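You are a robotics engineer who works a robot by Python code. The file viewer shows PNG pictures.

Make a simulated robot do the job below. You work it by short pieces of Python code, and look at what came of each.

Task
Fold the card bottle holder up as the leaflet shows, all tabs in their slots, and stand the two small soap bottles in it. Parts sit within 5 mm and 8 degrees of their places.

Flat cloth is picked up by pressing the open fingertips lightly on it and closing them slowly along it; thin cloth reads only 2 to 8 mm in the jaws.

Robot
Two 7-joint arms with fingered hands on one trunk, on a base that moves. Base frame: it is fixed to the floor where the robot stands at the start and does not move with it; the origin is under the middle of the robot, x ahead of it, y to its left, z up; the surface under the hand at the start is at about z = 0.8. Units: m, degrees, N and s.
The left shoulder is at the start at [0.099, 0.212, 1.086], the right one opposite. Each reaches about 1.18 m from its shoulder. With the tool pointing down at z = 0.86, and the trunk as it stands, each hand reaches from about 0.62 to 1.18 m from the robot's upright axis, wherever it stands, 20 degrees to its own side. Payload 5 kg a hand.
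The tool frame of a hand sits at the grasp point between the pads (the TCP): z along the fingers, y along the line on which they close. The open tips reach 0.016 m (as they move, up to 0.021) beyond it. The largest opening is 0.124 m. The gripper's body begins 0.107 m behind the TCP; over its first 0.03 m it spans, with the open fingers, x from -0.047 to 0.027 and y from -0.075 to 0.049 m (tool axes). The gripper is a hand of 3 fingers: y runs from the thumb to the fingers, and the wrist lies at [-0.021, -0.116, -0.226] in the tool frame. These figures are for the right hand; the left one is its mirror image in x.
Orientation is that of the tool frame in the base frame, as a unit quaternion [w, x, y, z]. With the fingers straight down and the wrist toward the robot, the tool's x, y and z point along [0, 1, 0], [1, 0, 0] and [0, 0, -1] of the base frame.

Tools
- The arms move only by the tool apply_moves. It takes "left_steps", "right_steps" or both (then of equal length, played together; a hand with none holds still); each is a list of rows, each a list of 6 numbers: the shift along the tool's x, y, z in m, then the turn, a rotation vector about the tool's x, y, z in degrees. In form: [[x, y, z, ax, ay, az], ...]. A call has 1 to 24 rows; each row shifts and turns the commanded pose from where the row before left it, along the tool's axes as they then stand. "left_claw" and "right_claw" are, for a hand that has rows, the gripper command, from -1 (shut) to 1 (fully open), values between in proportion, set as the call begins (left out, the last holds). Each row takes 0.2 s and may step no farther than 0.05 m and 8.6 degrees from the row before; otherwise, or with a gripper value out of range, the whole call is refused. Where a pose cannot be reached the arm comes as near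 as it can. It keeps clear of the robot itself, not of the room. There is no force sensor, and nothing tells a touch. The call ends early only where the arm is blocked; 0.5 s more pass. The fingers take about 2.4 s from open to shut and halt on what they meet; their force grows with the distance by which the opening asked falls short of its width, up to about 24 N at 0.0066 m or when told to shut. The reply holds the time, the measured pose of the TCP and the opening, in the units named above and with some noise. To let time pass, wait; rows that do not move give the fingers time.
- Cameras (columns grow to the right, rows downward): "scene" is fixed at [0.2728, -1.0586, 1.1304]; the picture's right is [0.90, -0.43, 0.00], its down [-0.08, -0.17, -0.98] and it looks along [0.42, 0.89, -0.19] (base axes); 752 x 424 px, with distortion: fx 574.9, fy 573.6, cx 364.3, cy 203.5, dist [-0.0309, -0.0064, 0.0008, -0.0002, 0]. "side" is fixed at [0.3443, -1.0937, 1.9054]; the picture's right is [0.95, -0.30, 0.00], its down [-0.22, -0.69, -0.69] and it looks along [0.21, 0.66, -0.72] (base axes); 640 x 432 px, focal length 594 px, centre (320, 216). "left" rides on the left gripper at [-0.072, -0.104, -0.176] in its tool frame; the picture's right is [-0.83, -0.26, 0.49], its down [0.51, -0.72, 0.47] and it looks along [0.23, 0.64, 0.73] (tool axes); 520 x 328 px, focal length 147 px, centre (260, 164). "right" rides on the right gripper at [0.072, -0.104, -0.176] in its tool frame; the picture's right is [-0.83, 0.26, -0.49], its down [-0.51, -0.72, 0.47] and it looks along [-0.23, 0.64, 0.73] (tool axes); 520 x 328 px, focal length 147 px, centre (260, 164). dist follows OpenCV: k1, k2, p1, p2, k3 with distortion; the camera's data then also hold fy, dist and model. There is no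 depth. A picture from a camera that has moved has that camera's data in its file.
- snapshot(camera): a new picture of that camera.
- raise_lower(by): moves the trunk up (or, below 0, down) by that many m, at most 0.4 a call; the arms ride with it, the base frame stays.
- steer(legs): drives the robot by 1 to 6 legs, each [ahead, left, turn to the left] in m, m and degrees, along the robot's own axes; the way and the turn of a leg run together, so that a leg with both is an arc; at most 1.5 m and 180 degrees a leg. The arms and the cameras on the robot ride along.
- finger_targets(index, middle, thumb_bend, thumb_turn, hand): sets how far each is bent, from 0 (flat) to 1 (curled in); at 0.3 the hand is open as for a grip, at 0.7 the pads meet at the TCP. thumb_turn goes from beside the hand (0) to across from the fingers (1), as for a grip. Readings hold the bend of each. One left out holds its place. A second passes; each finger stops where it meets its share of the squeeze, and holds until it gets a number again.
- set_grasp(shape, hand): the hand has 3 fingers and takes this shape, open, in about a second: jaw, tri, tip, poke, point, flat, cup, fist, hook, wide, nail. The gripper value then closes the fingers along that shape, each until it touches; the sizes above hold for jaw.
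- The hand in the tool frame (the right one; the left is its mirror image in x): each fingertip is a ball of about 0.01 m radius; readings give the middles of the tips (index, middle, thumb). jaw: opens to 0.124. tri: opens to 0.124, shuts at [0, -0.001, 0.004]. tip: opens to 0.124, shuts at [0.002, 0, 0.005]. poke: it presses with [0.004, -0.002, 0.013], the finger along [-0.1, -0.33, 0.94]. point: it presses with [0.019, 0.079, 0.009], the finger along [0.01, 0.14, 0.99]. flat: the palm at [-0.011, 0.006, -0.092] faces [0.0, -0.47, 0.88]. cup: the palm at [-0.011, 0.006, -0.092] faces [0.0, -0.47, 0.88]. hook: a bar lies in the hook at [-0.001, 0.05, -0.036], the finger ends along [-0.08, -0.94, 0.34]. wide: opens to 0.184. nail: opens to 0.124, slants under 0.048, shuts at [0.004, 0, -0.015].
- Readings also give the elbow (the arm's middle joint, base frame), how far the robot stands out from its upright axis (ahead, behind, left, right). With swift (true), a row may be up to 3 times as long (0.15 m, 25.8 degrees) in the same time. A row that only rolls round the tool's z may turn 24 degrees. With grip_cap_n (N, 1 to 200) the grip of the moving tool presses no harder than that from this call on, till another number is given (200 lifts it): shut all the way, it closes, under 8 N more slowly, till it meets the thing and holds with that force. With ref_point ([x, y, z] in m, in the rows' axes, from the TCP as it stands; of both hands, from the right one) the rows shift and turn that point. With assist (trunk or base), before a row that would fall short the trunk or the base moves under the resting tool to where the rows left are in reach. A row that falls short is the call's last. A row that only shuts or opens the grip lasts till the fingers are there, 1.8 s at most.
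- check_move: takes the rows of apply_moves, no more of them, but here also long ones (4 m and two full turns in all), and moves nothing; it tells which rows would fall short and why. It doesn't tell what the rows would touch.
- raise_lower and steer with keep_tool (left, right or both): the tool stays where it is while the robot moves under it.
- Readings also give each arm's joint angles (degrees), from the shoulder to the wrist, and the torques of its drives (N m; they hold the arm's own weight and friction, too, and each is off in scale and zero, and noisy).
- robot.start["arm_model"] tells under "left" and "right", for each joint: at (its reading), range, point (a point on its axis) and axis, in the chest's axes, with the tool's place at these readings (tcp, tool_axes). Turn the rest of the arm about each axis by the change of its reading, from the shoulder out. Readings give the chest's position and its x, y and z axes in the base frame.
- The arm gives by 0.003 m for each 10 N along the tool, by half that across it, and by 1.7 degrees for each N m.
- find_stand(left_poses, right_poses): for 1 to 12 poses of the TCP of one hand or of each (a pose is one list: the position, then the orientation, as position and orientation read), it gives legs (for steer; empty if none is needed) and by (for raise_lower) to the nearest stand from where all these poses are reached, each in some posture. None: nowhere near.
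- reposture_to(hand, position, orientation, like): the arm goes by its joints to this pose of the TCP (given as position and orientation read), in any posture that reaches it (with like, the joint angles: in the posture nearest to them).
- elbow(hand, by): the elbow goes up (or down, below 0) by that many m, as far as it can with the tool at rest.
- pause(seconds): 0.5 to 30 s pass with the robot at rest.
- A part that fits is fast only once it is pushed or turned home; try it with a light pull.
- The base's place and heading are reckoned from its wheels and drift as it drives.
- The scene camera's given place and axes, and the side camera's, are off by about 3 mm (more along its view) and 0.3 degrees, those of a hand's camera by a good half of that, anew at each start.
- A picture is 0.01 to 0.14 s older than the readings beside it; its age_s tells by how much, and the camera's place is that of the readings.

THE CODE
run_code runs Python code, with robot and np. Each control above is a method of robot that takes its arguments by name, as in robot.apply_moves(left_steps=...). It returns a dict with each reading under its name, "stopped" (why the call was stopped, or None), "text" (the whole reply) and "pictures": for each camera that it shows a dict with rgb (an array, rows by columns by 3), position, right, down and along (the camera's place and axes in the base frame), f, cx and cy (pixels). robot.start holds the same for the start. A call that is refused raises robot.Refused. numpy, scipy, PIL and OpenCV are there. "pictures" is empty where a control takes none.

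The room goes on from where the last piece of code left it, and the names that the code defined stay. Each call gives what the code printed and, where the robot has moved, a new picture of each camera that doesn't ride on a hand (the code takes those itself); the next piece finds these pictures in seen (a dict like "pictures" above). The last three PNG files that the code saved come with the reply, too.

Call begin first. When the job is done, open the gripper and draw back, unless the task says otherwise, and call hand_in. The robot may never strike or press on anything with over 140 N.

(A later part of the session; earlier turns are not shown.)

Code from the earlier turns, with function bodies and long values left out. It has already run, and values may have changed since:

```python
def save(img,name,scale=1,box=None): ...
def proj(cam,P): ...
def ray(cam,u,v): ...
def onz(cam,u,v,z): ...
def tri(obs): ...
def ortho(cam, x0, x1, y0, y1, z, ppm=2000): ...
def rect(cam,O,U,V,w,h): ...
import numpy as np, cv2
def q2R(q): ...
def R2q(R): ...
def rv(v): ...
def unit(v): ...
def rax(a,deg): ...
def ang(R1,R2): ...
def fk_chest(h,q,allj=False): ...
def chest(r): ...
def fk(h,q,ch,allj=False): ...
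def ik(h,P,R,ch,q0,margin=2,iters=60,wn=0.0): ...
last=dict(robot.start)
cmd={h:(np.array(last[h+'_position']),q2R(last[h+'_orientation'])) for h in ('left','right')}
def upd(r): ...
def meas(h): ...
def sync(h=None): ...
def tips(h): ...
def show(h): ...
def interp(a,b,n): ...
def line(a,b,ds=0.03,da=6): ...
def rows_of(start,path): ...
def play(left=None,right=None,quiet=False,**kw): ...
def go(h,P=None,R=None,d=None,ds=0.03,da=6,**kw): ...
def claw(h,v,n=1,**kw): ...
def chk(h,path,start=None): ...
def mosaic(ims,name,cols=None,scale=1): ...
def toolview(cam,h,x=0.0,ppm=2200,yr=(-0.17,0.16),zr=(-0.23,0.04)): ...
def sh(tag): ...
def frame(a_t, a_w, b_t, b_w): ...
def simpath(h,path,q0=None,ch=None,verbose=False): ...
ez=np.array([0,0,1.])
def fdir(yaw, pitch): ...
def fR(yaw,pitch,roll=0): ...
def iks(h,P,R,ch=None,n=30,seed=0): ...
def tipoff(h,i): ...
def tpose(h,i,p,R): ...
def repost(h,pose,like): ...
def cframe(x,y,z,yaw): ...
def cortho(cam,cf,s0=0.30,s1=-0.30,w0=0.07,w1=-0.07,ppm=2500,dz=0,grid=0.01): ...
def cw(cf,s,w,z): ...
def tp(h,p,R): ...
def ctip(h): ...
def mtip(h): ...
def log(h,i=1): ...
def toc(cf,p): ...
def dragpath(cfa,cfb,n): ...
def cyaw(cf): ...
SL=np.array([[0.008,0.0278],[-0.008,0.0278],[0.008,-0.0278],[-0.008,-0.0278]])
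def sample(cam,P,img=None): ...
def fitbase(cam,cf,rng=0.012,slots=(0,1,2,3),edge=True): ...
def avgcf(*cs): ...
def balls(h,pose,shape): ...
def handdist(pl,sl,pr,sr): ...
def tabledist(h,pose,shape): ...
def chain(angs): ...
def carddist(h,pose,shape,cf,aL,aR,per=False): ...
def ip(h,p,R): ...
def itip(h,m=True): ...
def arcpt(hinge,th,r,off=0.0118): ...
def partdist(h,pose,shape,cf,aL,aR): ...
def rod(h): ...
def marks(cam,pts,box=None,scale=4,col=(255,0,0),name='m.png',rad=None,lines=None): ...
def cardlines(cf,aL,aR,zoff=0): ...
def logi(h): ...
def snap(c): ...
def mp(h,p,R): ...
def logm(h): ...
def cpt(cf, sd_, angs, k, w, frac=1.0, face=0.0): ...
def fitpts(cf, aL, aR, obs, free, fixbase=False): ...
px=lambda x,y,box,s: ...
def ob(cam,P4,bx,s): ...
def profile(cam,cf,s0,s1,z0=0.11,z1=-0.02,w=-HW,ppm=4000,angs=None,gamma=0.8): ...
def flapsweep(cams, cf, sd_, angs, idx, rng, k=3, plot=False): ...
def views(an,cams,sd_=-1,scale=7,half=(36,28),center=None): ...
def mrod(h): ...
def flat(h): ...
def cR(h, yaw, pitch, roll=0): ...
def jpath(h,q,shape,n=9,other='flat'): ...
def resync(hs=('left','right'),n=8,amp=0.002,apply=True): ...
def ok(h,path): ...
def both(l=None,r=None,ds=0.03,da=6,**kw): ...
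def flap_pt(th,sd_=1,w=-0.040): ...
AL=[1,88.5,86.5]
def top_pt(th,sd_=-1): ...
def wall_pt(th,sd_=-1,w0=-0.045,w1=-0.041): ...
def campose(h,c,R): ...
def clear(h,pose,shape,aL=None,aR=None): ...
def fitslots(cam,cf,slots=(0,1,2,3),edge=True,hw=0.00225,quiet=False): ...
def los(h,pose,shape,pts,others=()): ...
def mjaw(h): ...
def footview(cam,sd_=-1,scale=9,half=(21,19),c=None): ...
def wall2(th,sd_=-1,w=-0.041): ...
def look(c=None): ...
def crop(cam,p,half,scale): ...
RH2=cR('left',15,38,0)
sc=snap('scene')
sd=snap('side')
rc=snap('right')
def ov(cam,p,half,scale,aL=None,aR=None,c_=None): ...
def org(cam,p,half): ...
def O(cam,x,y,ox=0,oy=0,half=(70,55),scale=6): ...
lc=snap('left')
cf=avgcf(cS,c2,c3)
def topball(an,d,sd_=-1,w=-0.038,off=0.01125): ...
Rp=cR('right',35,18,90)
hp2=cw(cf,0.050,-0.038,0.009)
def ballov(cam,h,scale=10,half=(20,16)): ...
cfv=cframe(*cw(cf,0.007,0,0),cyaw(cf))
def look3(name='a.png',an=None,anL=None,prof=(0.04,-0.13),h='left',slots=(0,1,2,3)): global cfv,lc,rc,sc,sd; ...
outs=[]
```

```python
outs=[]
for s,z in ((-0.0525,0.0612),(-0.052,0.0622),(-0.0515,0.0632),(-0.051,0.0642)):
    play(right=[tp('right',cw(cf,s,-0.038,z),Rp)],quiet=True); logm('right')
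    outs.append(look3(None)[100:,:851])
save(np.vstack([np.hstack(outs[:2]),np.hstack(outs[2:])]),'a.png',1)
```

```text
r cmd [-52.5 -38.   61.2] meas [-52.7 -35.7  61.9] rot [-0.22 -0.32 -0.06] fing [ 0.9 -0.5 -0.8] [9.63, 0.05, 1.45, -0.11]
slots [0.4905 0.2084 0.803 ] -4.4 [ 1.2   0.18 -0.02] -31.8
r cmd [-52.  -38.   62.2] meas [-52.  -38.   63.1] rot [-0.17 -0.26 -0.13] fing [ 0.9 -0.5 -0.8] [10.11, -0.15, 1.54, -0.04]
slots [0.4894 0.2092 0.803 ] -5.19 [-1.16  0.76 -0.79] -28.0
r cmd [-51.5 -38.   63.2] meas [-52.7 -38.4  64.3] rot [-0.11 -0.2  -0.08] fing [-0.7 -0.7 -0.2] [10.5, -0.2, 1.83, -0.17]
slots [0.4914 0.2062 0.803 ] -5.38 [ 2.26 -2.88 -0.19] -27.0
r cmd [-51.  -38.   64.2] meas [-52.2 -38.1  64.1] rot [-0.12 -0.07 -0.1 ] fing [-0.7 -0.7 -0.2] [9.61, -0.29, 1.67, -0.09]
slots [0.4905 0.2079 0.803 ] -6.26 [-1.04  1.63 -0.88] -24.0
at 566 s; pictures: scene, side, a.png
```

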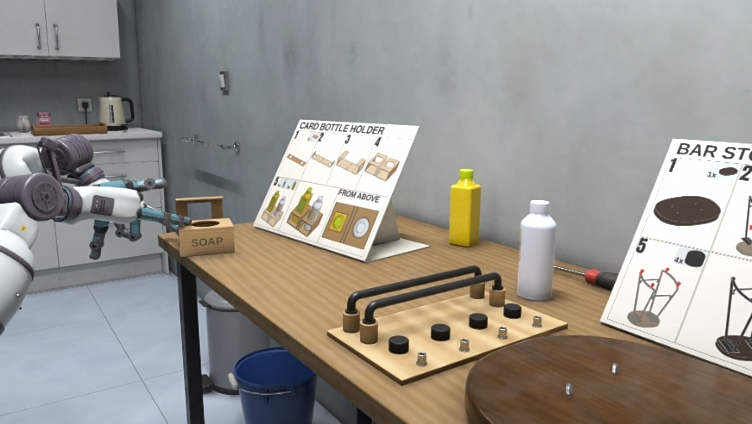

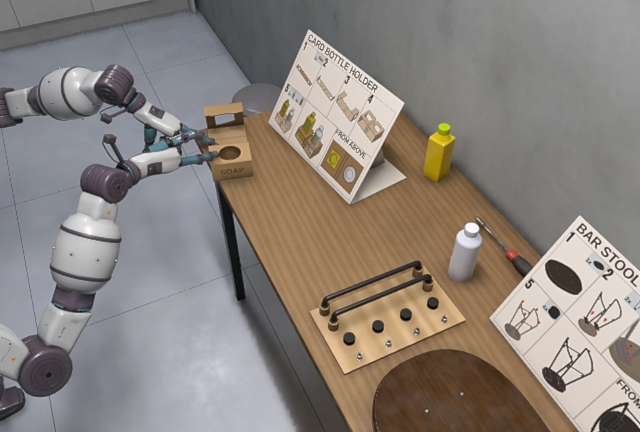

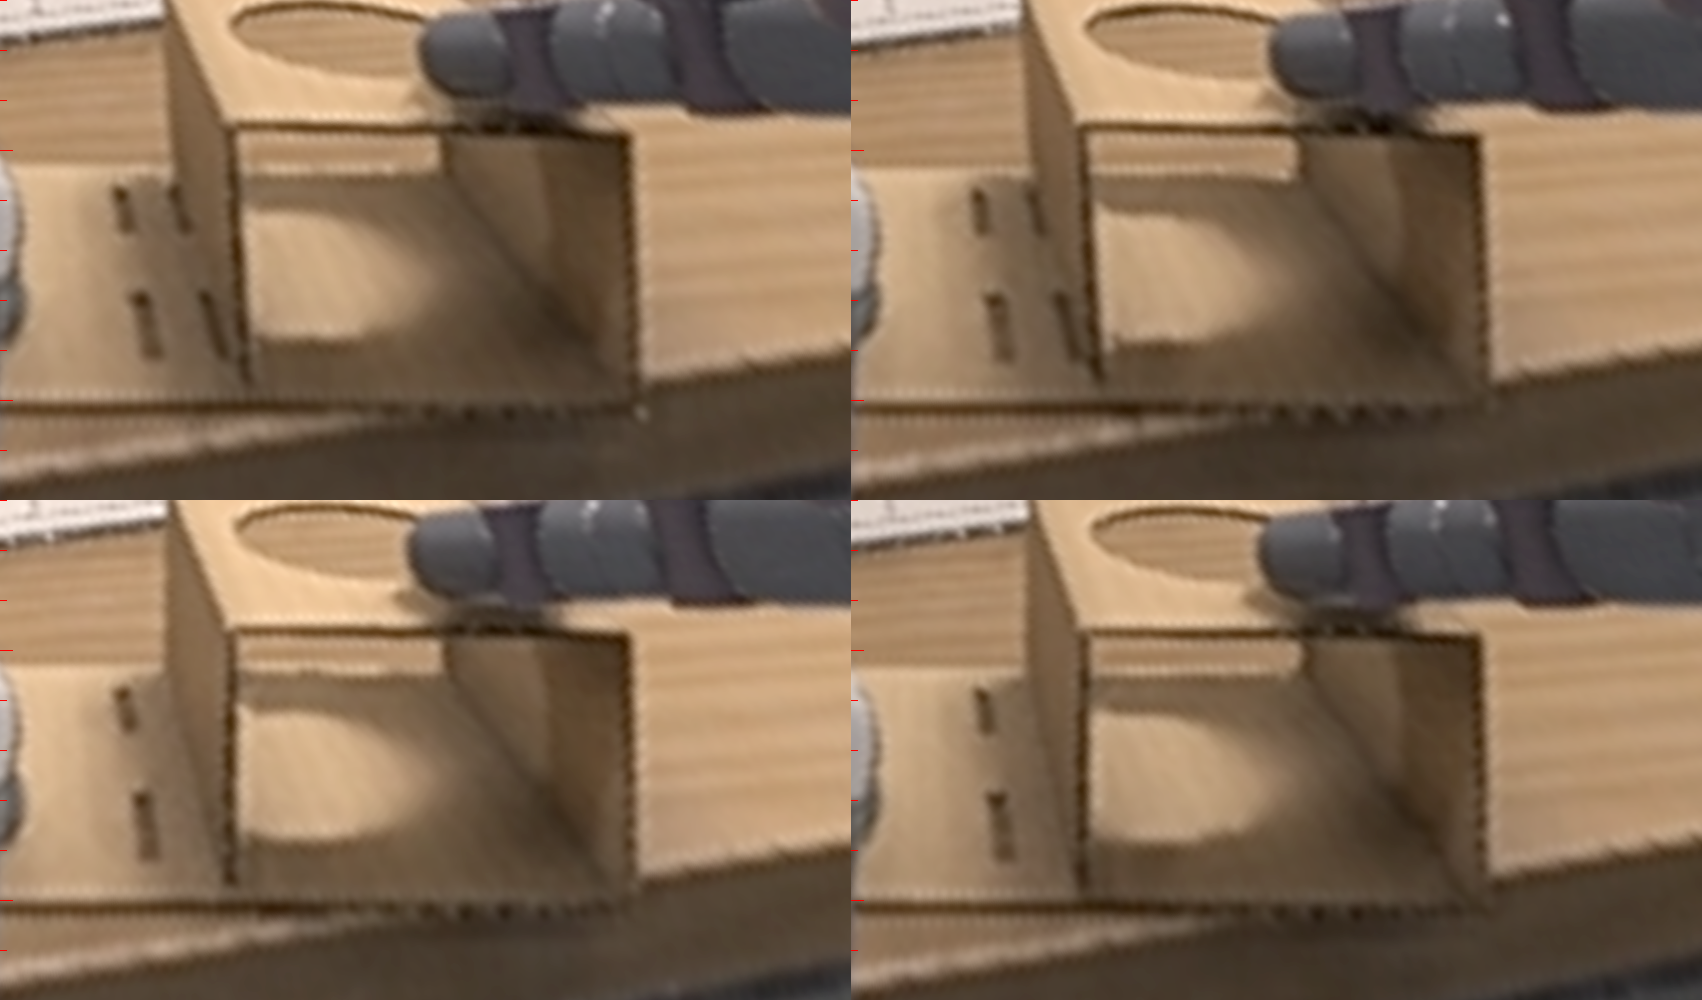

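```python
outs=[]
play(right=[tp('right',cw(cf,-0.051,-0.038,0.0615),Rp),tp('right',cw(cf,-0.051,-0.038,0.059),Rp)],quiet=True); logm('right')
outs.append(look3(None,slots=(0,1,2,3))[100:,:851])
play(right=[tp('right',cw(cf,-0.051,-0.038,0.063),Rp),tp('right',cw(cf,-0.051,-0.038,0.067),Rp)],quiet=True); logm('right')
outs.append(look3(None)[100:,:851])
play(right=[tp('right',cw(cf,-0.051,-0.038,0.072),Rp),tp('right',cw(cf,-0.051,-0.038,0.080),Rp)],quiet=True); logm('right')
outs.append(look3(None,an=[90,90,90])[100:,:851])
play(left=[tp('left',hp2-0.002*ez,RH2),tp('left',hp2+0.004*ez,RH2),tp('left',hp2+0.010*ez,RH2)],quiet=True)
outs.append(look3(None,an=[90,90,90])[100:,:851])
save(np.vstack([np.hstack(outs[:2]),np.hstack(outs[2:])]),'a.png',1)
print(SL)
```

```text
r cmd [-51. -38.  59.] meas [-51.9 -38.1  61.3] rot [-0.24 -0.48  0.14] fing [ 2.3 -0.6  0.5] [9.29, -0.16, 0.97, -0.03]
slots [0.4884 0.2077 0.803 ] -5.81 [-2.08 -0.38  0.45] -25.2
r cmd [-51. -38.  67.] meas [-52.2 -38.3  68.7] rot [-0.08  0.05  0.12] fing [ 0.5 -0.5  0.4] [9.82, -0.17, 1.75, -0.1]
slots [0.491  0.2071 0.803 ] -5.79 [ 2.64 -0.36  0.02] -25.2
r cmd [-51. -38.  80.] meas [-51.4 -39.3  80.9] rot [ 0.01  0.04 -0.  ] fing [ 0.5 -0.5  0.4] [9.83, -0.37, 1.92, -0.33]
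slots [0.4913 0.2084 0.803 ] -5.59 [0.18 1.28 0.19] -24.3
slots [0.4828 0.21   0.803 ] -3.65 [-8.68  0.81  1.94] -24.6
[[ 0.008   0.0278]
 [-0.008   0.0278]
 [ 0.008  -0.0278]
 [-0.008  -0.0278]]
at 570 s; pictures: scene, side, a.png
```

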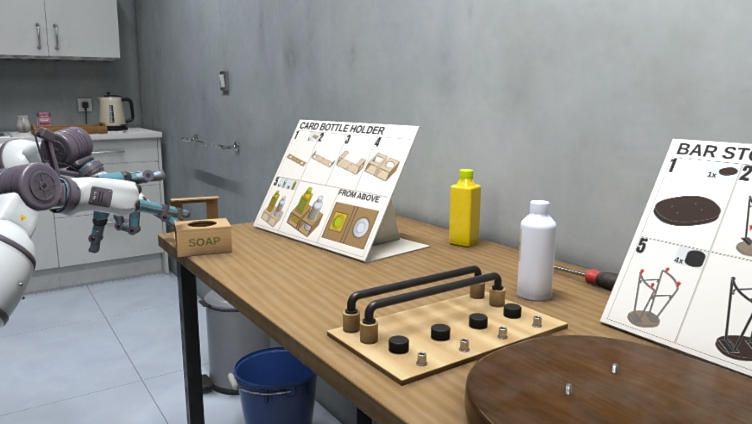

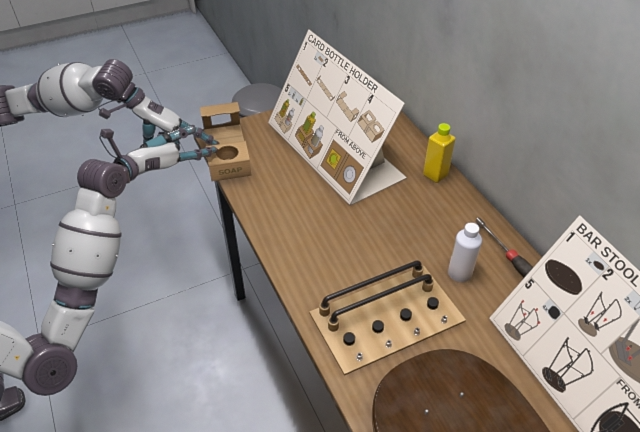

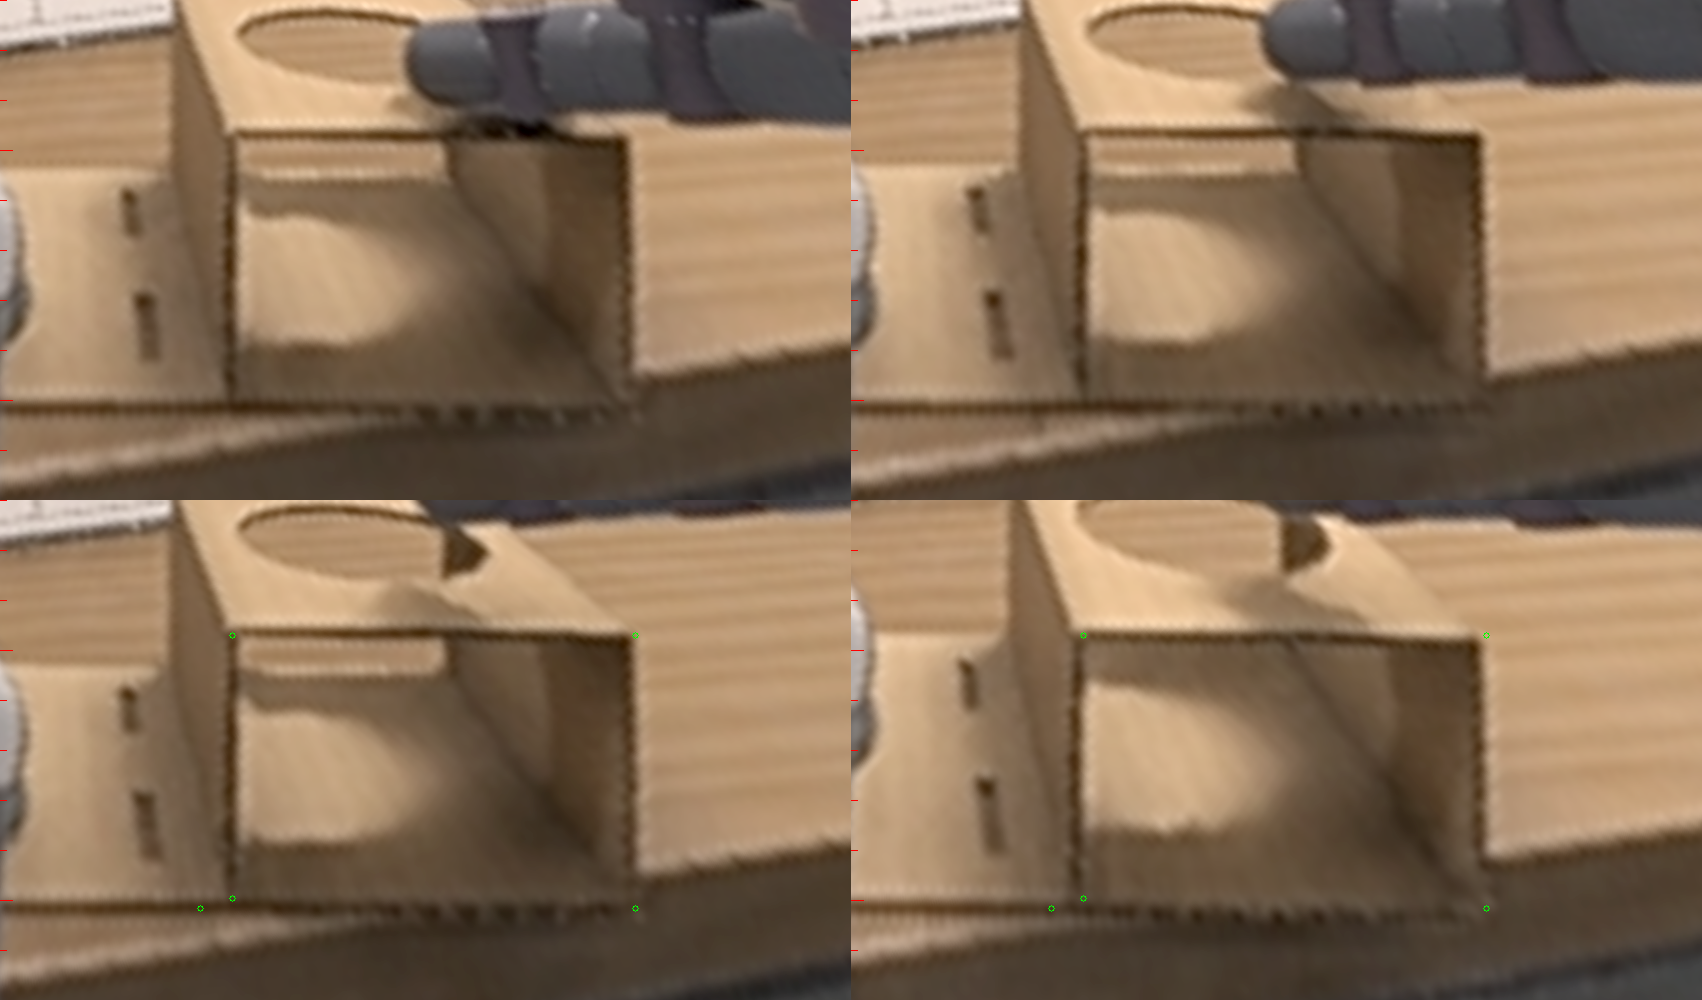

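```python
AR=[90,90,90]; cf=cfv
go('left',P=cmd['left'][0]+cf[1]@np.array([-0.045,0,0.02]),quiet=True)
go('right',P=cmd['right'][0]+cf[1]@np.array([-0.04,-0.02,0.01]),quiet=True)
pl=tp('left',cw(cf,0.185,-0.085,0.030),RH2)
print([clear('left',p,'mjaw') for p in interp(cmd['left'],pl,5)])
both(l=pl,quiet=True)
sc=snap('scene'); sd=snap('side'); lc=snap('left'); rc=snap('right')
cfv=fitslots(lc,cf,slots=(0,2))
im=profile(lc,cfv,0.17,-0.03,z0=0.11,z1=-0.02,ppm=5000,angs={1:AL,-1:AR})
save(im,'a.png')
P0=cw(cf,0.03,-0.02,0.035)
mosaic([ov(c,P0,(70,55),6,c_=cfv) for c in (sc,sd,lc,rc)],'b.png',cols=2)
```

```text
[((31.7, 'L0', 'middle'), (30.0, 'middle')), ((31.3, 'L1', 'middle'), (27.9, 'middle')), ((17.5, 'L2', 'middle'), (26.1, 'middle')), ((20.4, 'L2', 'middle'), (24.3, 'middle')), ((41.2, 'L2', 'middle'), (22.5, 'middle'))]
slots [0.4823 0.2117 0.803 ] -4.75 [-0.6   1.63 -1.1 ] -40.5
at 573 s; pictures: scene, side, a.png, b.png
```

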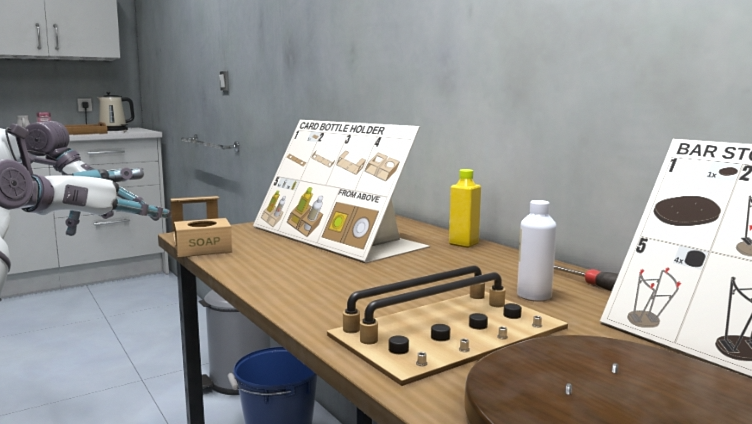

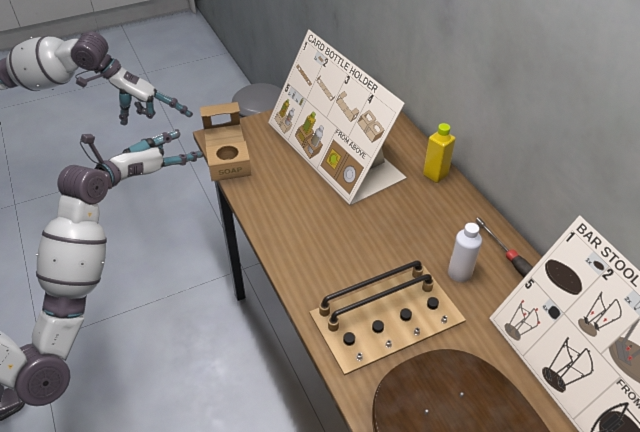

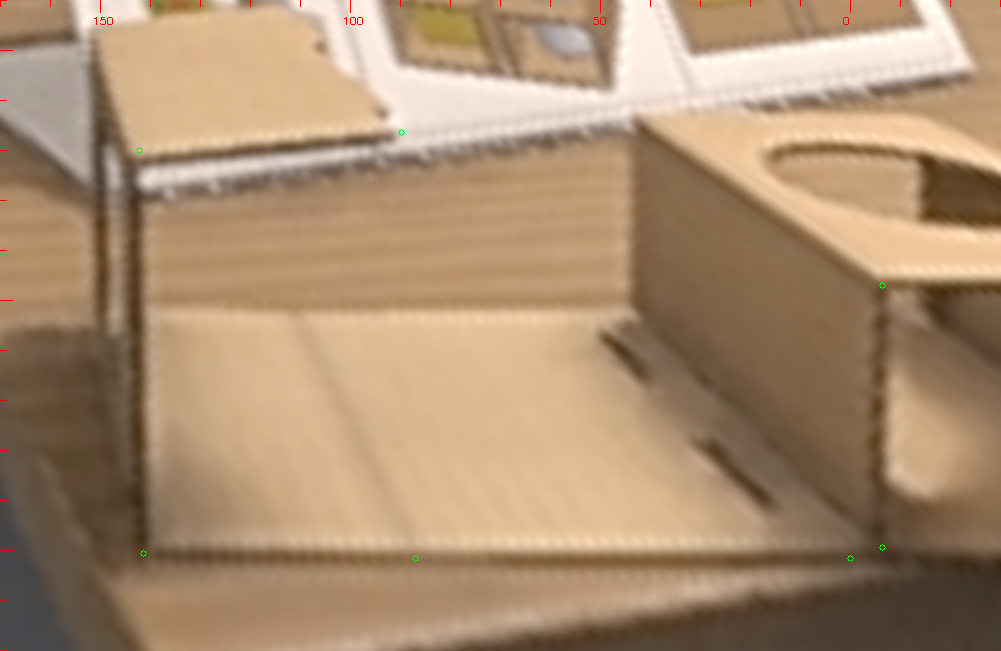

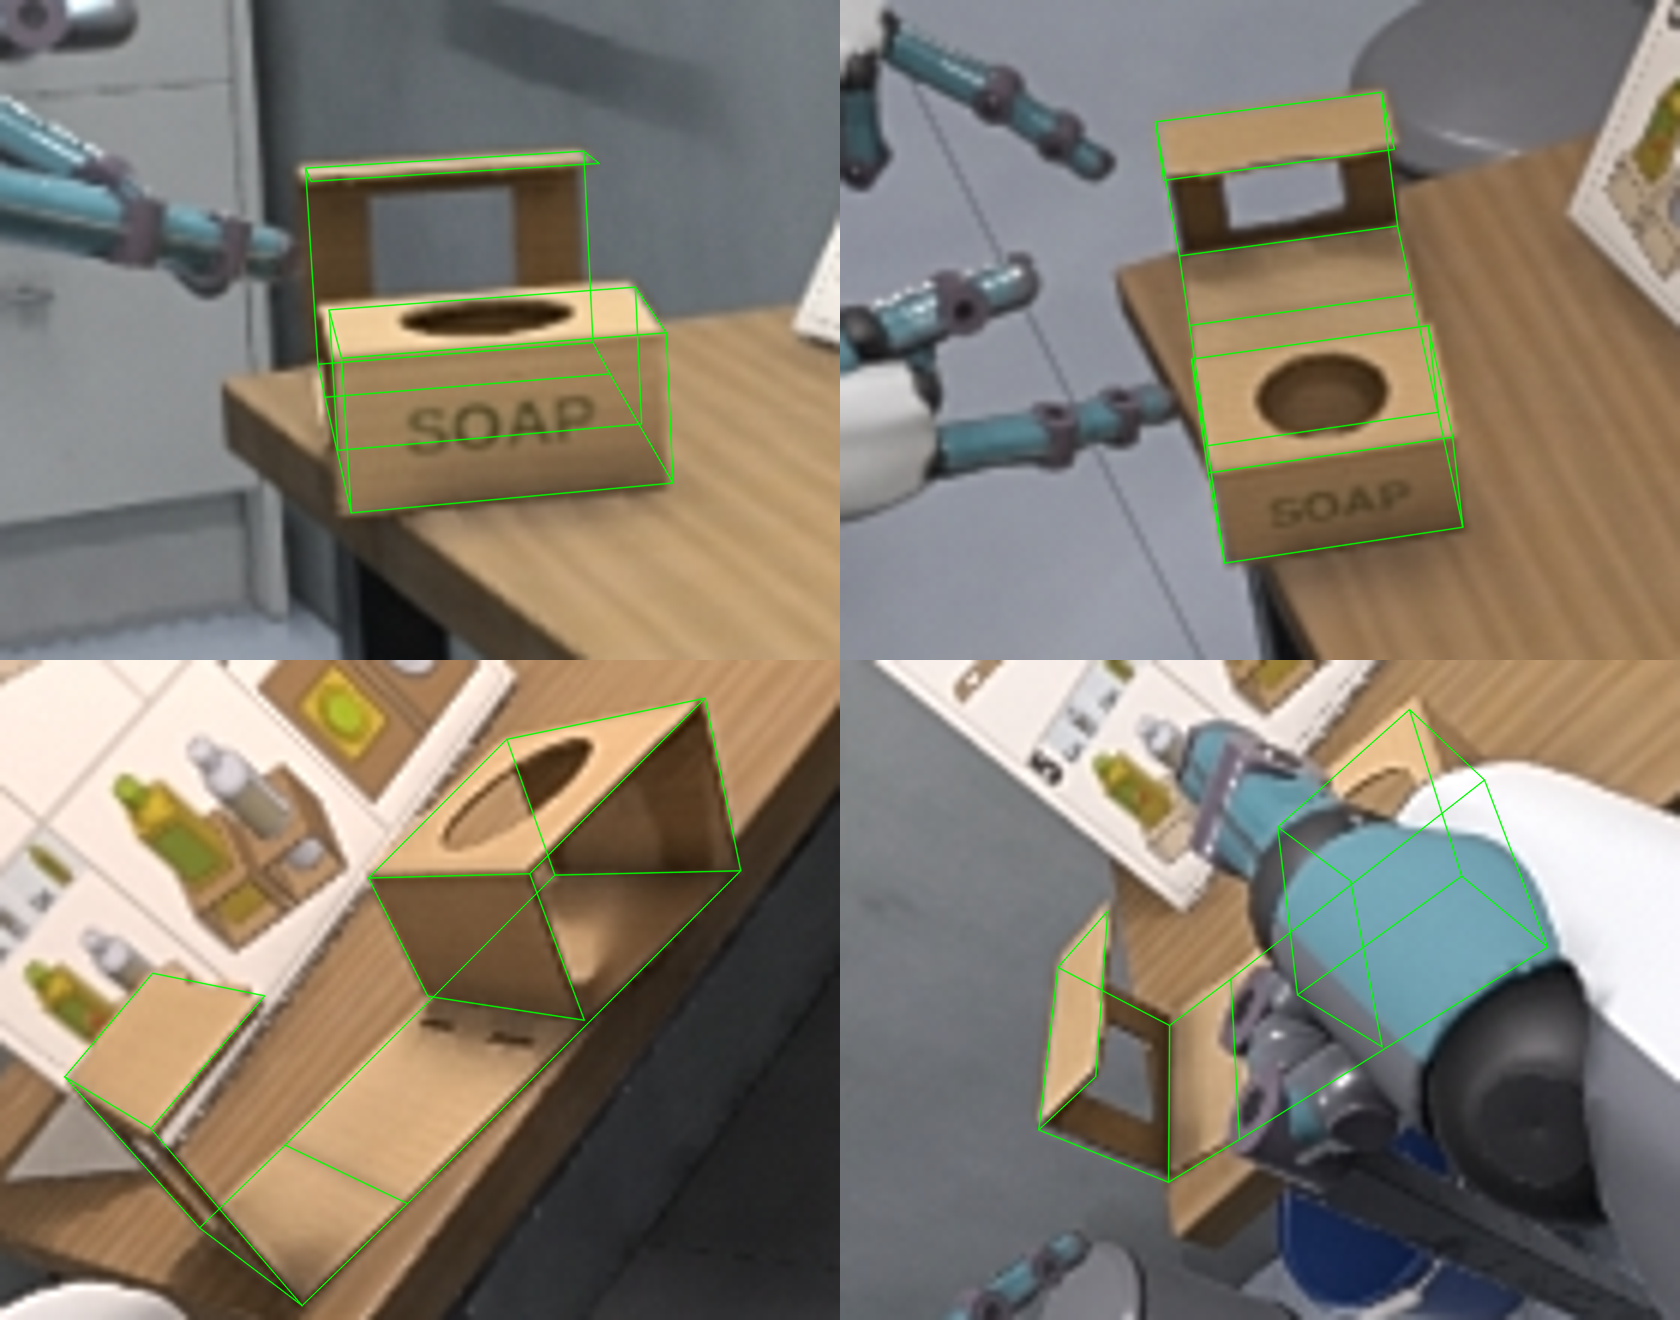

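```python
AL=[0.7,87.6,87.4]
cf=cframe(*cw(cfv,0,-0.0015,0),cyaw(cfv))
go('left',P=cmd['left'][0]+cf[1]@np.array([-0.02,0.02,0.03]),quiet=True)
mrod('left')
RpL=cR('left',35,0,90); RhR=cR('right',38,18,90)
hpw=cw(cf,0.105,-0.041,0.009)
for th in (80,100,120,140):
    an=[0,max(th-4,87.6),87.4]; pl=tp('left',top_pt(th,1),RpL); pr=tp('right',hpw,RhR)
    print(th,np.round(toc(cf,top_pt(th,1))*1000,1),clear('left',pl,'mrod',aL=an),partdist('right',pr,'mrod',cf,an,AR)[:3],handdist(pl,'mrod',pr,'mrod'))
pl=tp('left',top_pt(72,1),RpL); pr=tp('right',hpw+cf[1]@np.array([-0.045,-0.02,0.015]),RhR)
print(chk('left',line(cmd['left'],pl))); print(chk('right',line(cmd['right'],pr)))
print([clear('left',p,'mrod') for p in interp(cmd['left'],pl,6)])
print([clear('right',p,'mrod') for p in interp(cmd['right'],pr,6)])
print([handdist(a,'mrod',b,'mrod') for a,b in zip(interp(cmd['left'],pl,6),interp(cmd['right'],pr,6))])
print(last['left_joint angles'],last['right_joint angles'])
```

```text
80 [162.7 -41.   58.3] ((6.7, 'L2', 'middle'), (48.6, 'palmA')) [('middle', (-1.5, 1.5)), ('th2', (20.6, 85.3)), ('i1', (65.3, 68.2))] (54.7, 'i2', 'i2')
100 [141.2 -41.   60.4] ((-5.8, 'L2', 'middle'), (52.4, 'middle')) [('middle', (-1.5, 1.5)), ('th2', (23.1, 85.3)), ('i1', (62.4, 68.2))] (34.4, 'i2', 'i2')
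120 [120.9 -41.   55.2] ((-5.7, 'L2', 'middle'), (47.3, 'middle')) [('middle', (-1.5, 1.5)), ('th2', (29.0, 85.3)), ('i1', (61.2, 68.2))] (13.5, 'i2', 'i2')
140 [104.  -41.   43.7] ((-5.6, 'L2', 'middle'), (35.8, 'middle')) [('middle', (-1.5, 1.5)), ('th2', (37.0, 85.3)), ('i1', (61.8, 68.2))] (-5.7, 'i2', 'i2')
every row is in reach
left fingertips at the last pose, as now bent (base frame): [[0.395, 0.36, 0.893], [0.453, 0.385, 0.859], [0.391, 0.418, 0.925]]
{'stopped': None, 'text': 'every row is in reach\nleft fingertips at the last pose, as now bent (base frame): [[0.395, 0.36, 0.893], [0.453, 0.385, 0.859], [0.391, 0.418, 0.925]]', 'every row is in reach': '', 'left fingertips at the last pose, as now bent (base frame)': [[0.395, 0.36, 0.893], [0.453, 0.385, 0.859], [0.391, 0.418, 0.925]], 'pictures': {}}
every row is in reach
right fingertips at the last pose, as now bent (base frame): [[0.271, 0.281, 0.892], [0.402, 0.303, 0.828], [0.356, 0.29, 0.913]]
{'stopped': None, 'text': 'every row is in reach\nright fingertips at the last pose, as now bent (base frame): [[0.271, 0.281, 0.892], [0.402, 0.303, 0.828], [0.356, 0.29, 0.913]]', 'every row is in reach': '', 'right fingertips at the last pose, as now bent (base frame)': [[0.271, 0.281, 0.892], [0.402, 0.303, 0.828], [0.356, 0.29, 0.913]], 'pictures': {}}
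[((57.0, 'L2', 'middle'), (59.6, 'middle')), ((49.1, 'L2', 'middle'), (63.1, 'middle')), ((42.0, 'L2', 'middle'), (63.1, 'middle')), ((35.0, 'L2', 'middle'), (60.1, 'middle')), ((26.9, 'L2', 'middle'), (54.7, 'middle')), ((15.9, 'L2', 'middle'), (45.1, 'palmA'))]
[((20.3, 'R2', 'middle'), (77.2, 'middle')), ((14.6, 'R2', 'middle'), (65.6, 'middle')), ((14.5, 'R2', 'middle'), (54.0, 'middle')), ((33.1, 'R3', 'middle'), (42.5, 'middle')), ((34.9, 'L0', 'middle'), (31.0, 'middle')), ((29.1, 'L0', 'middle'), (19.6, 'middle'))]
[(193.0, 'th2', 'i2'), (174.9, 'th2', 'i1'), (161.7, 'th2', 'i1'), (142.3, 'middle', 'middle'), (111.2, 'middle', 'middle'), (79.8, 'i2', 'i1')]
[75.5, 61.0, -28.7, 107.2, 72.0, -71.1, 0.2] [62.2, 14.4, -28.7, 124.9, 19.8, -65.8, 106.1]
at 576 s; pictures: scene, side
```

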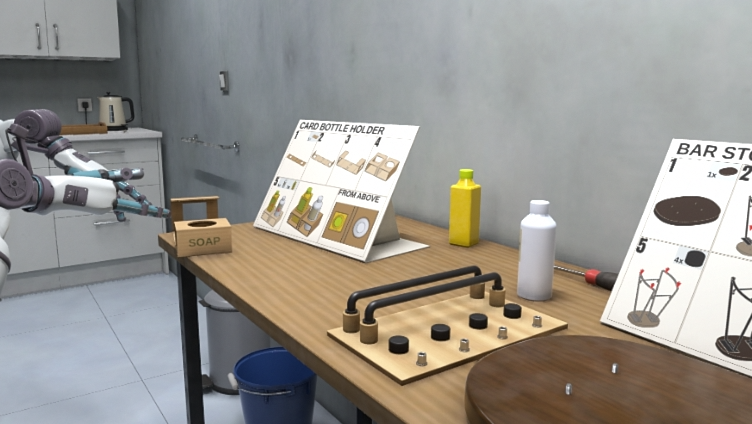

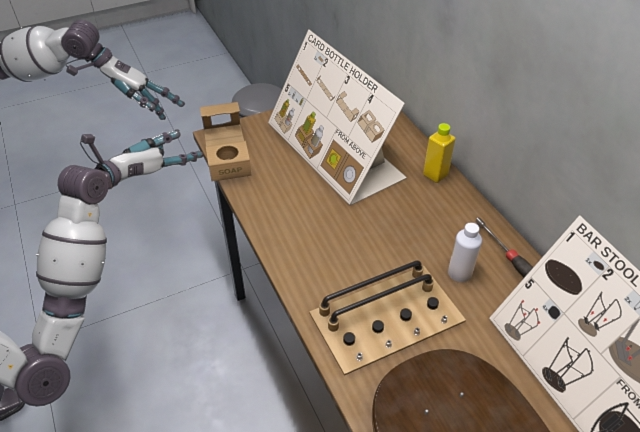

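```python
for yl in (40,45,52):
  for (yr,pr_,rr,shp) in ((38,18,90,'mrod'),(45,18,90,'mrod'),(45,15,70,'mrod'),(38,19,13,'flat'),(45,19,13,'flat')):
    RpL=cR('left',yl,0,90); RhR=cR('right',yr,pr_,rr); pr=tp('right',hpw,RhR)
    hd=[];cd=[]
    for th in (90,115,141):
        an=[0,max(th-4,87.6),87.4]; pl=tp('left',top_pt(th,1),RpL)
        hd.append(handdist(pl,'mrod',pr,shp)[0]); cd.append([x for x in partdist('right',pr,shp,cf,an,AR) if x[0]!='middle'][0])
    print(yl,yr,pr_,rr,shp,hd,cd[0],cd[-1])
```

```text
40 38 18 90 mrod [48.6, 27.9, 1.8] ('th2', (20.6, 85.3)) ('th2', (37.9, 85.3))
40 45 18 90 mrod [48.6, 31.4, 11.1] ('th2', (19.4, 85.1)) ('th2', (36.1, 85.1))
40 45 15 70 mrod [48.6, 31.4, 11.5] ('th2', (36.9, 78.1)) ('th2', (45.1, 78.1))
40 38 19 13 flat [38.2, 23.8, 4.4] ('index', (11.3, 8.7)) ('index', (3.7, 8.7))
40 45 19 13 flat [40.9, 25.8, 5.7] ('index', (12.6, 8.7)) ('index', (5.6, 8.7))
45 38 18 90 mrod [48.6, 31.4, 9.9] ('th2', (20.6, 85.3)) ('th2', (37.9, 85.3))
45 45 18 90 mrod [48.6, 31.4, 11.1] ('th2', (19.4, 85.1)) ('th2', (36.1, 85.1))
45 45 15 70 mrod [48.6, 31.4, 11.5] ('th2', (36.9, 78.1)) ('th2', (45.1, 78.1))
45 38 19 13 flat [38.2, 24.7, 5.4] ('index', (11.3, 8.7)) ('index', (3.7, 8.7))
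45 45 19 13 flat [40.9, 26.7, 6.7] ('index', (12.6, 8.7)) ('index', (5.6, 8.7))
52 38 18 90 mrod [48.6, 31.4, 11.1] ('th2', (20.6, 85.3)) ('th2', (37.9, 85.3))
52 45 18 90 mrod [48.6, 31.4, 11.1] ('th2', (19.4, 85.1)) ('th2', (36.1, 85.1))
52 45 15 70 mrod [48.6, 31.4, 11.5] ('th2', (36.9, 78.1)) ('th2', (45.1, 78.1))
52 38 19 13 flat [38.2, 25.6, 6.7] ('index', (11.3, 8.7)) ('index', (3.7, 8.7))
52 45 19 13 flat [40.9, 27.7, 8.3] ('index', (12.6, 8.7)) ('index', (5.6, 8.7))
at 576 s; pictures: none, as the robot has not moved
```

```python
RpL=cR('left',45,0,90); RhR=cR('right',45,18,75)
pl=tp('left',top_pt(72,1),RpL); pr=tp('right',hpw+cf[1]@np.array([-0.045,-0.025,0.015]),RhR)
mid=(cmd['right'][0]+cf[1]@np.array([-0.02,0.0,0.0]),cmd['right'][1])
both(r=mid,quiet=True)
print([clear('right',p,'mrod')[0][0] for p in interp(cmd['right'],pr,8)],[clear('left',p,'mrod')[0][0] for p in interp(cmd['left'],pl,8)])
both(l=pl,r=pr,quiet=True)
both(r=tp('right',hpw+0.008*ez,RhR),quiet=True)
resync(n=6)
both(l=pl,r=tp('right',hpw+0.006*ez,RhR),quiet=True)
logm('left'); logm('right'); print(last['left_joint angles'],last['right_joint angles'])
ok('left',[tp('left',top_pt(th,1),RpL) for th in range(75,146,5)])
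sc=snap('scene'); sd=snap('side'); lc=snap('left'); rc=snap('right')
P0=cw(cf,0.10,-0.02,0.035)
def ov2(cam,p,half,scale,aL=None,aR=None,c_=None):
    c=proj(cam,p)[0].astype(int)
    return marks(cam,np.array([ctip('left'),ctip('right')]),(c[0]-half[0],c[1]-half[1],c[0]+half[0],c[1]+half[1]),scale,name=None,rad=0.01,lines=cardlines(c_ or cf,aL or AL,aR or AR))
mosaic([ov2(c,P0,(70,55),6) for c in (sc,sd,lc,rc)],'b.png',cols=2)
```

```text
[33.9, 28.4, 24.2, 22.0, 29.0, 41.1, 34.6, 29.1] [59.8, 53.6, 47.8, 42.2, 36.5, 30.6, 24.0, 15.9]
left mean [-0.42 -0.25  0.73  0.4   0.13 -0.03] sd [0.88 0.76 0.37 0.12 0.1  0.09]
right mean [-0.61 -1.14 -0.51  0.14 -0.31 -0.  ] sd [0.22 0.75 0.47 0.04 0.05 0.13]
l cmd [171.  -41.   55.4] meas [169.5 -41.4  55.2] rot [-0.06 -0.17 -0.13] fing [-0.6 -1.   0.2] [13.76, 1.79, 0.52, 0.06]
r cmd [105. -41.  15.] meas [106.2 -41.6  15.8] rot [-0.1   0.38  0.18] fing [ 0.5 -0.5  0.4] [10.31, -0.12, 1.78, -0.14]
[66.0, 39.7, -12.3, 77.4, 126.9, -69.6, 13.1] [74.8, 12.7, -46.5, 101.8, 29.0, -49.1, 90.4]
at 588 s; pictures: scene, side, b.png
```

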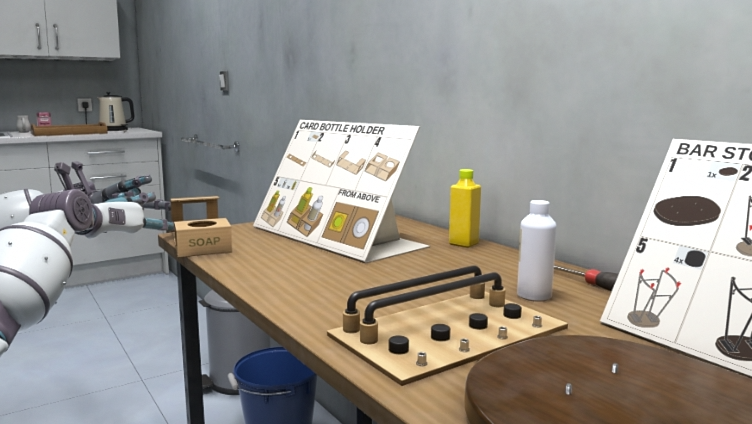

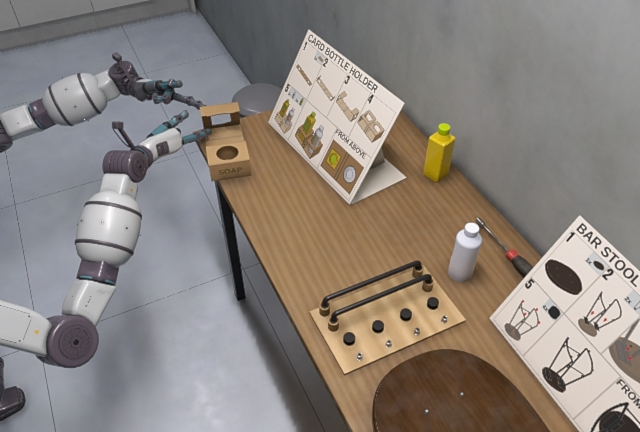

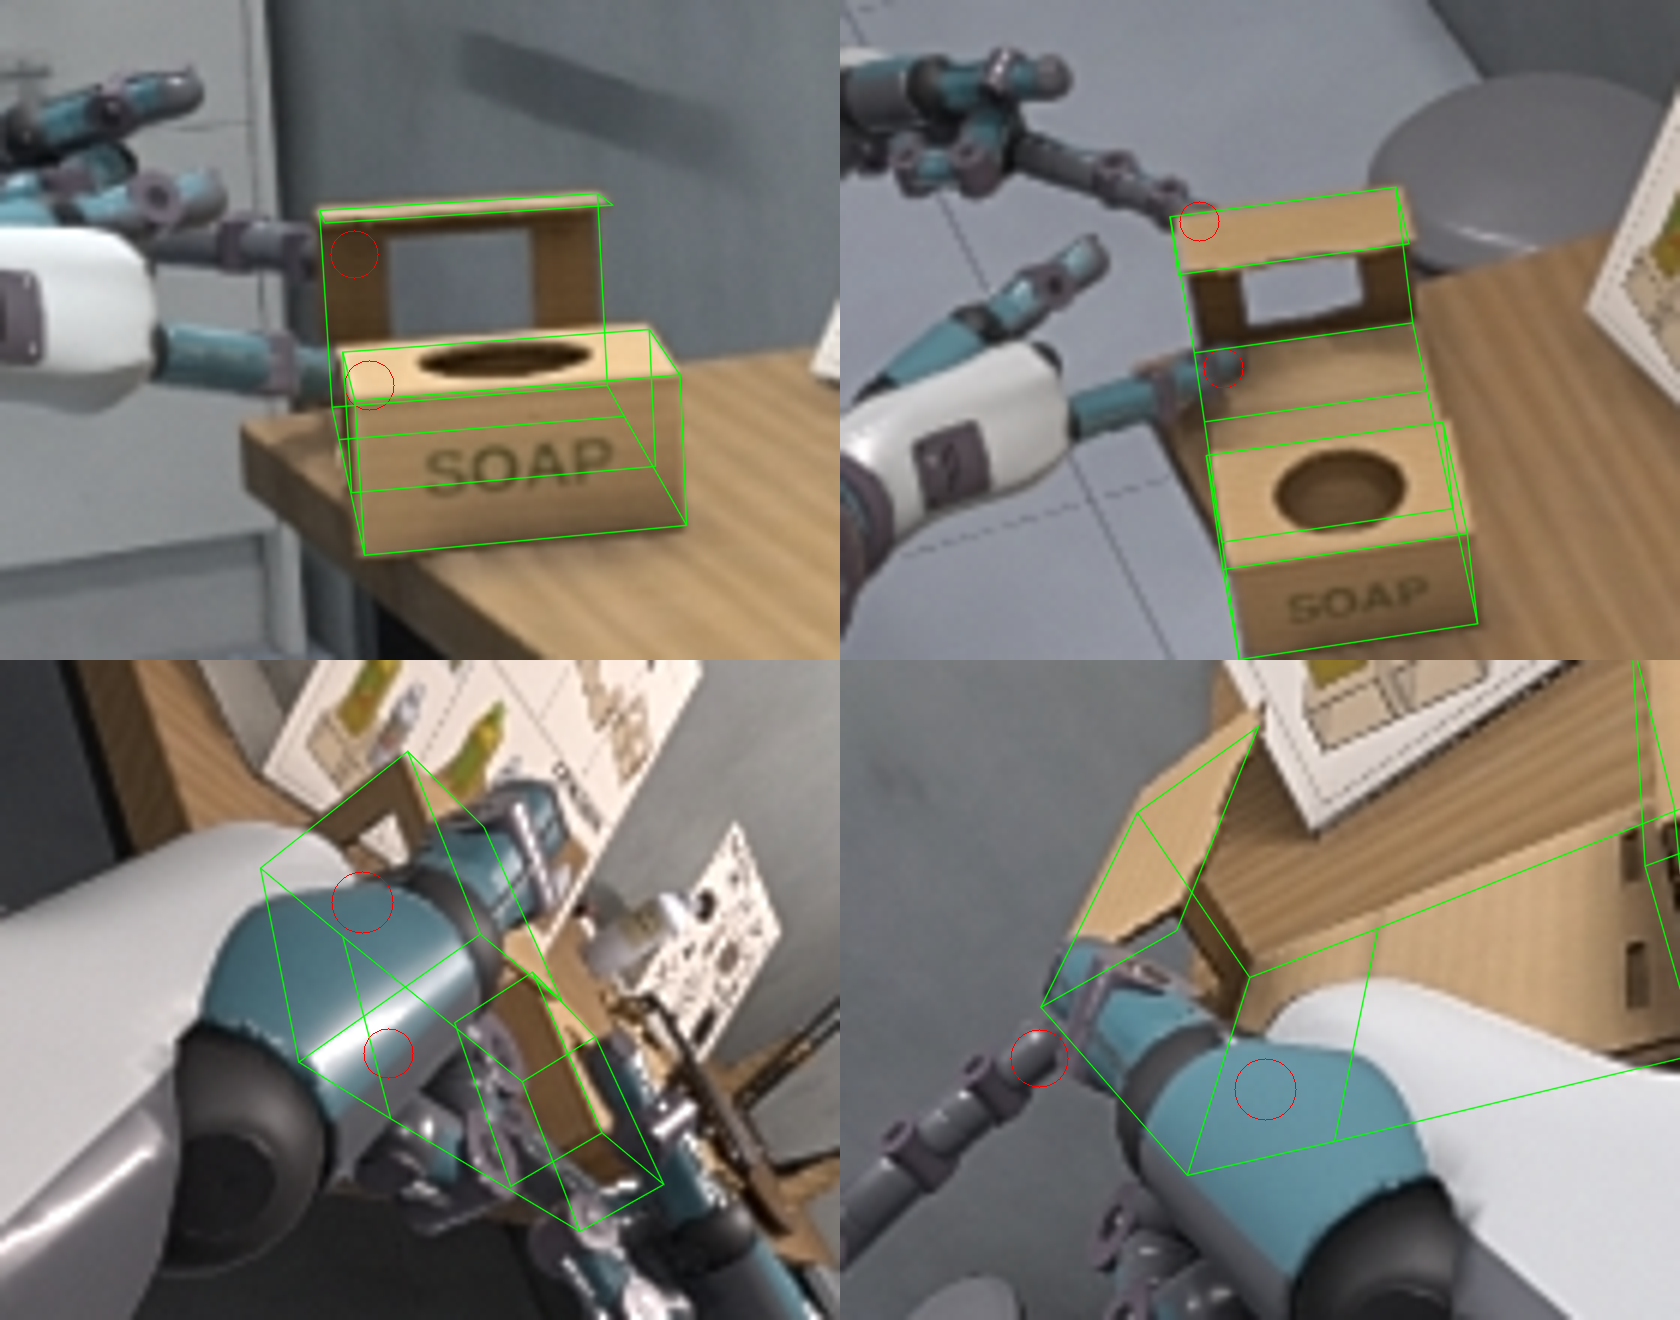

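```python
play(right=[tp('right',hpw+dz*ez,RhR) for dz in (0.002,-0.002,-0.006)],quiet=True); logm('right')
outs=[]
for rng in (range(77,111,5),range(112,128,5),(131,135,138,140)):
    play(left=[tp('left',top_pt(th,1),RpL) for th in rng],quiet=True); logm('left'); logm('right')
    sc=snap('scene'); sd=snap('side'); rc=snap('right')
    an=[0.7,rng[-1]-4,87.4]
    outs+=[ov2(c,P0,(55,45),5,aL=an) for c in (sc,sd,rc)]
print(flapsweep([sc,sd,rc],cf,1,an,1,np.arange(120,146,0.5)))
mosaic(outs,'a.png',cols=3)
```

```text
r cmd [105. -41.   3.] meas [106.8 -41.4   5.6] rot [-0.13 -0.46  0.11] fing [ 2.3  0.  -0.2] [9.27, -0.13, 1.14, -0.06]
l cmd [133.9 -41.   59.4] meas [132.9 -41.1  59.6] rot [-0.12 -0.23  0.03] fing [-0.6 -1.   0.2] [13.88, 1.71, 0.68, 0.05]
r cmd [105. -41.   3.] meas [106.9 -41.4   5.5] rot [-0.08 -0.5   0.18] fing [ 2.3  0.  -0.2] [9.32, -0.02, 1.16, 0.04]
l cmd [114.5 -41.   51.8] meas [114.  -39.6  53.6] rot [ 0.11 -0.34  0.04] fing [-0.3 -0.6 -0.5] [14.91, 1.57, 0.6, 0.17]
r cmd [105. -41.   3.] meas [106.9 -41.4   5.5] rot [-0.08 -0.5   0.18] fing [ 2.3  0.  -0.2] [8.9, -0.08, 1.18, 0.07]
l cmd [104.  -41.   43.7] meas [105.6 -42.   44.7] rot [-0.06 -0.4   0.1 ] fing [-0.7  0.9 -1.1] [13.13, 1.35, 0.5, 0.13]
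r cmd [105. -41.   3.] meas [106.9 -41.5   5.4] rot [-0.08 -0.5   0.18] fing [ 2.3  0.  -0.2] [9.27, 0.13, 1.03, 0.06]
[132.5, 139.0, 121.0]
at 593 s; pictures: scene, side, a.png
```

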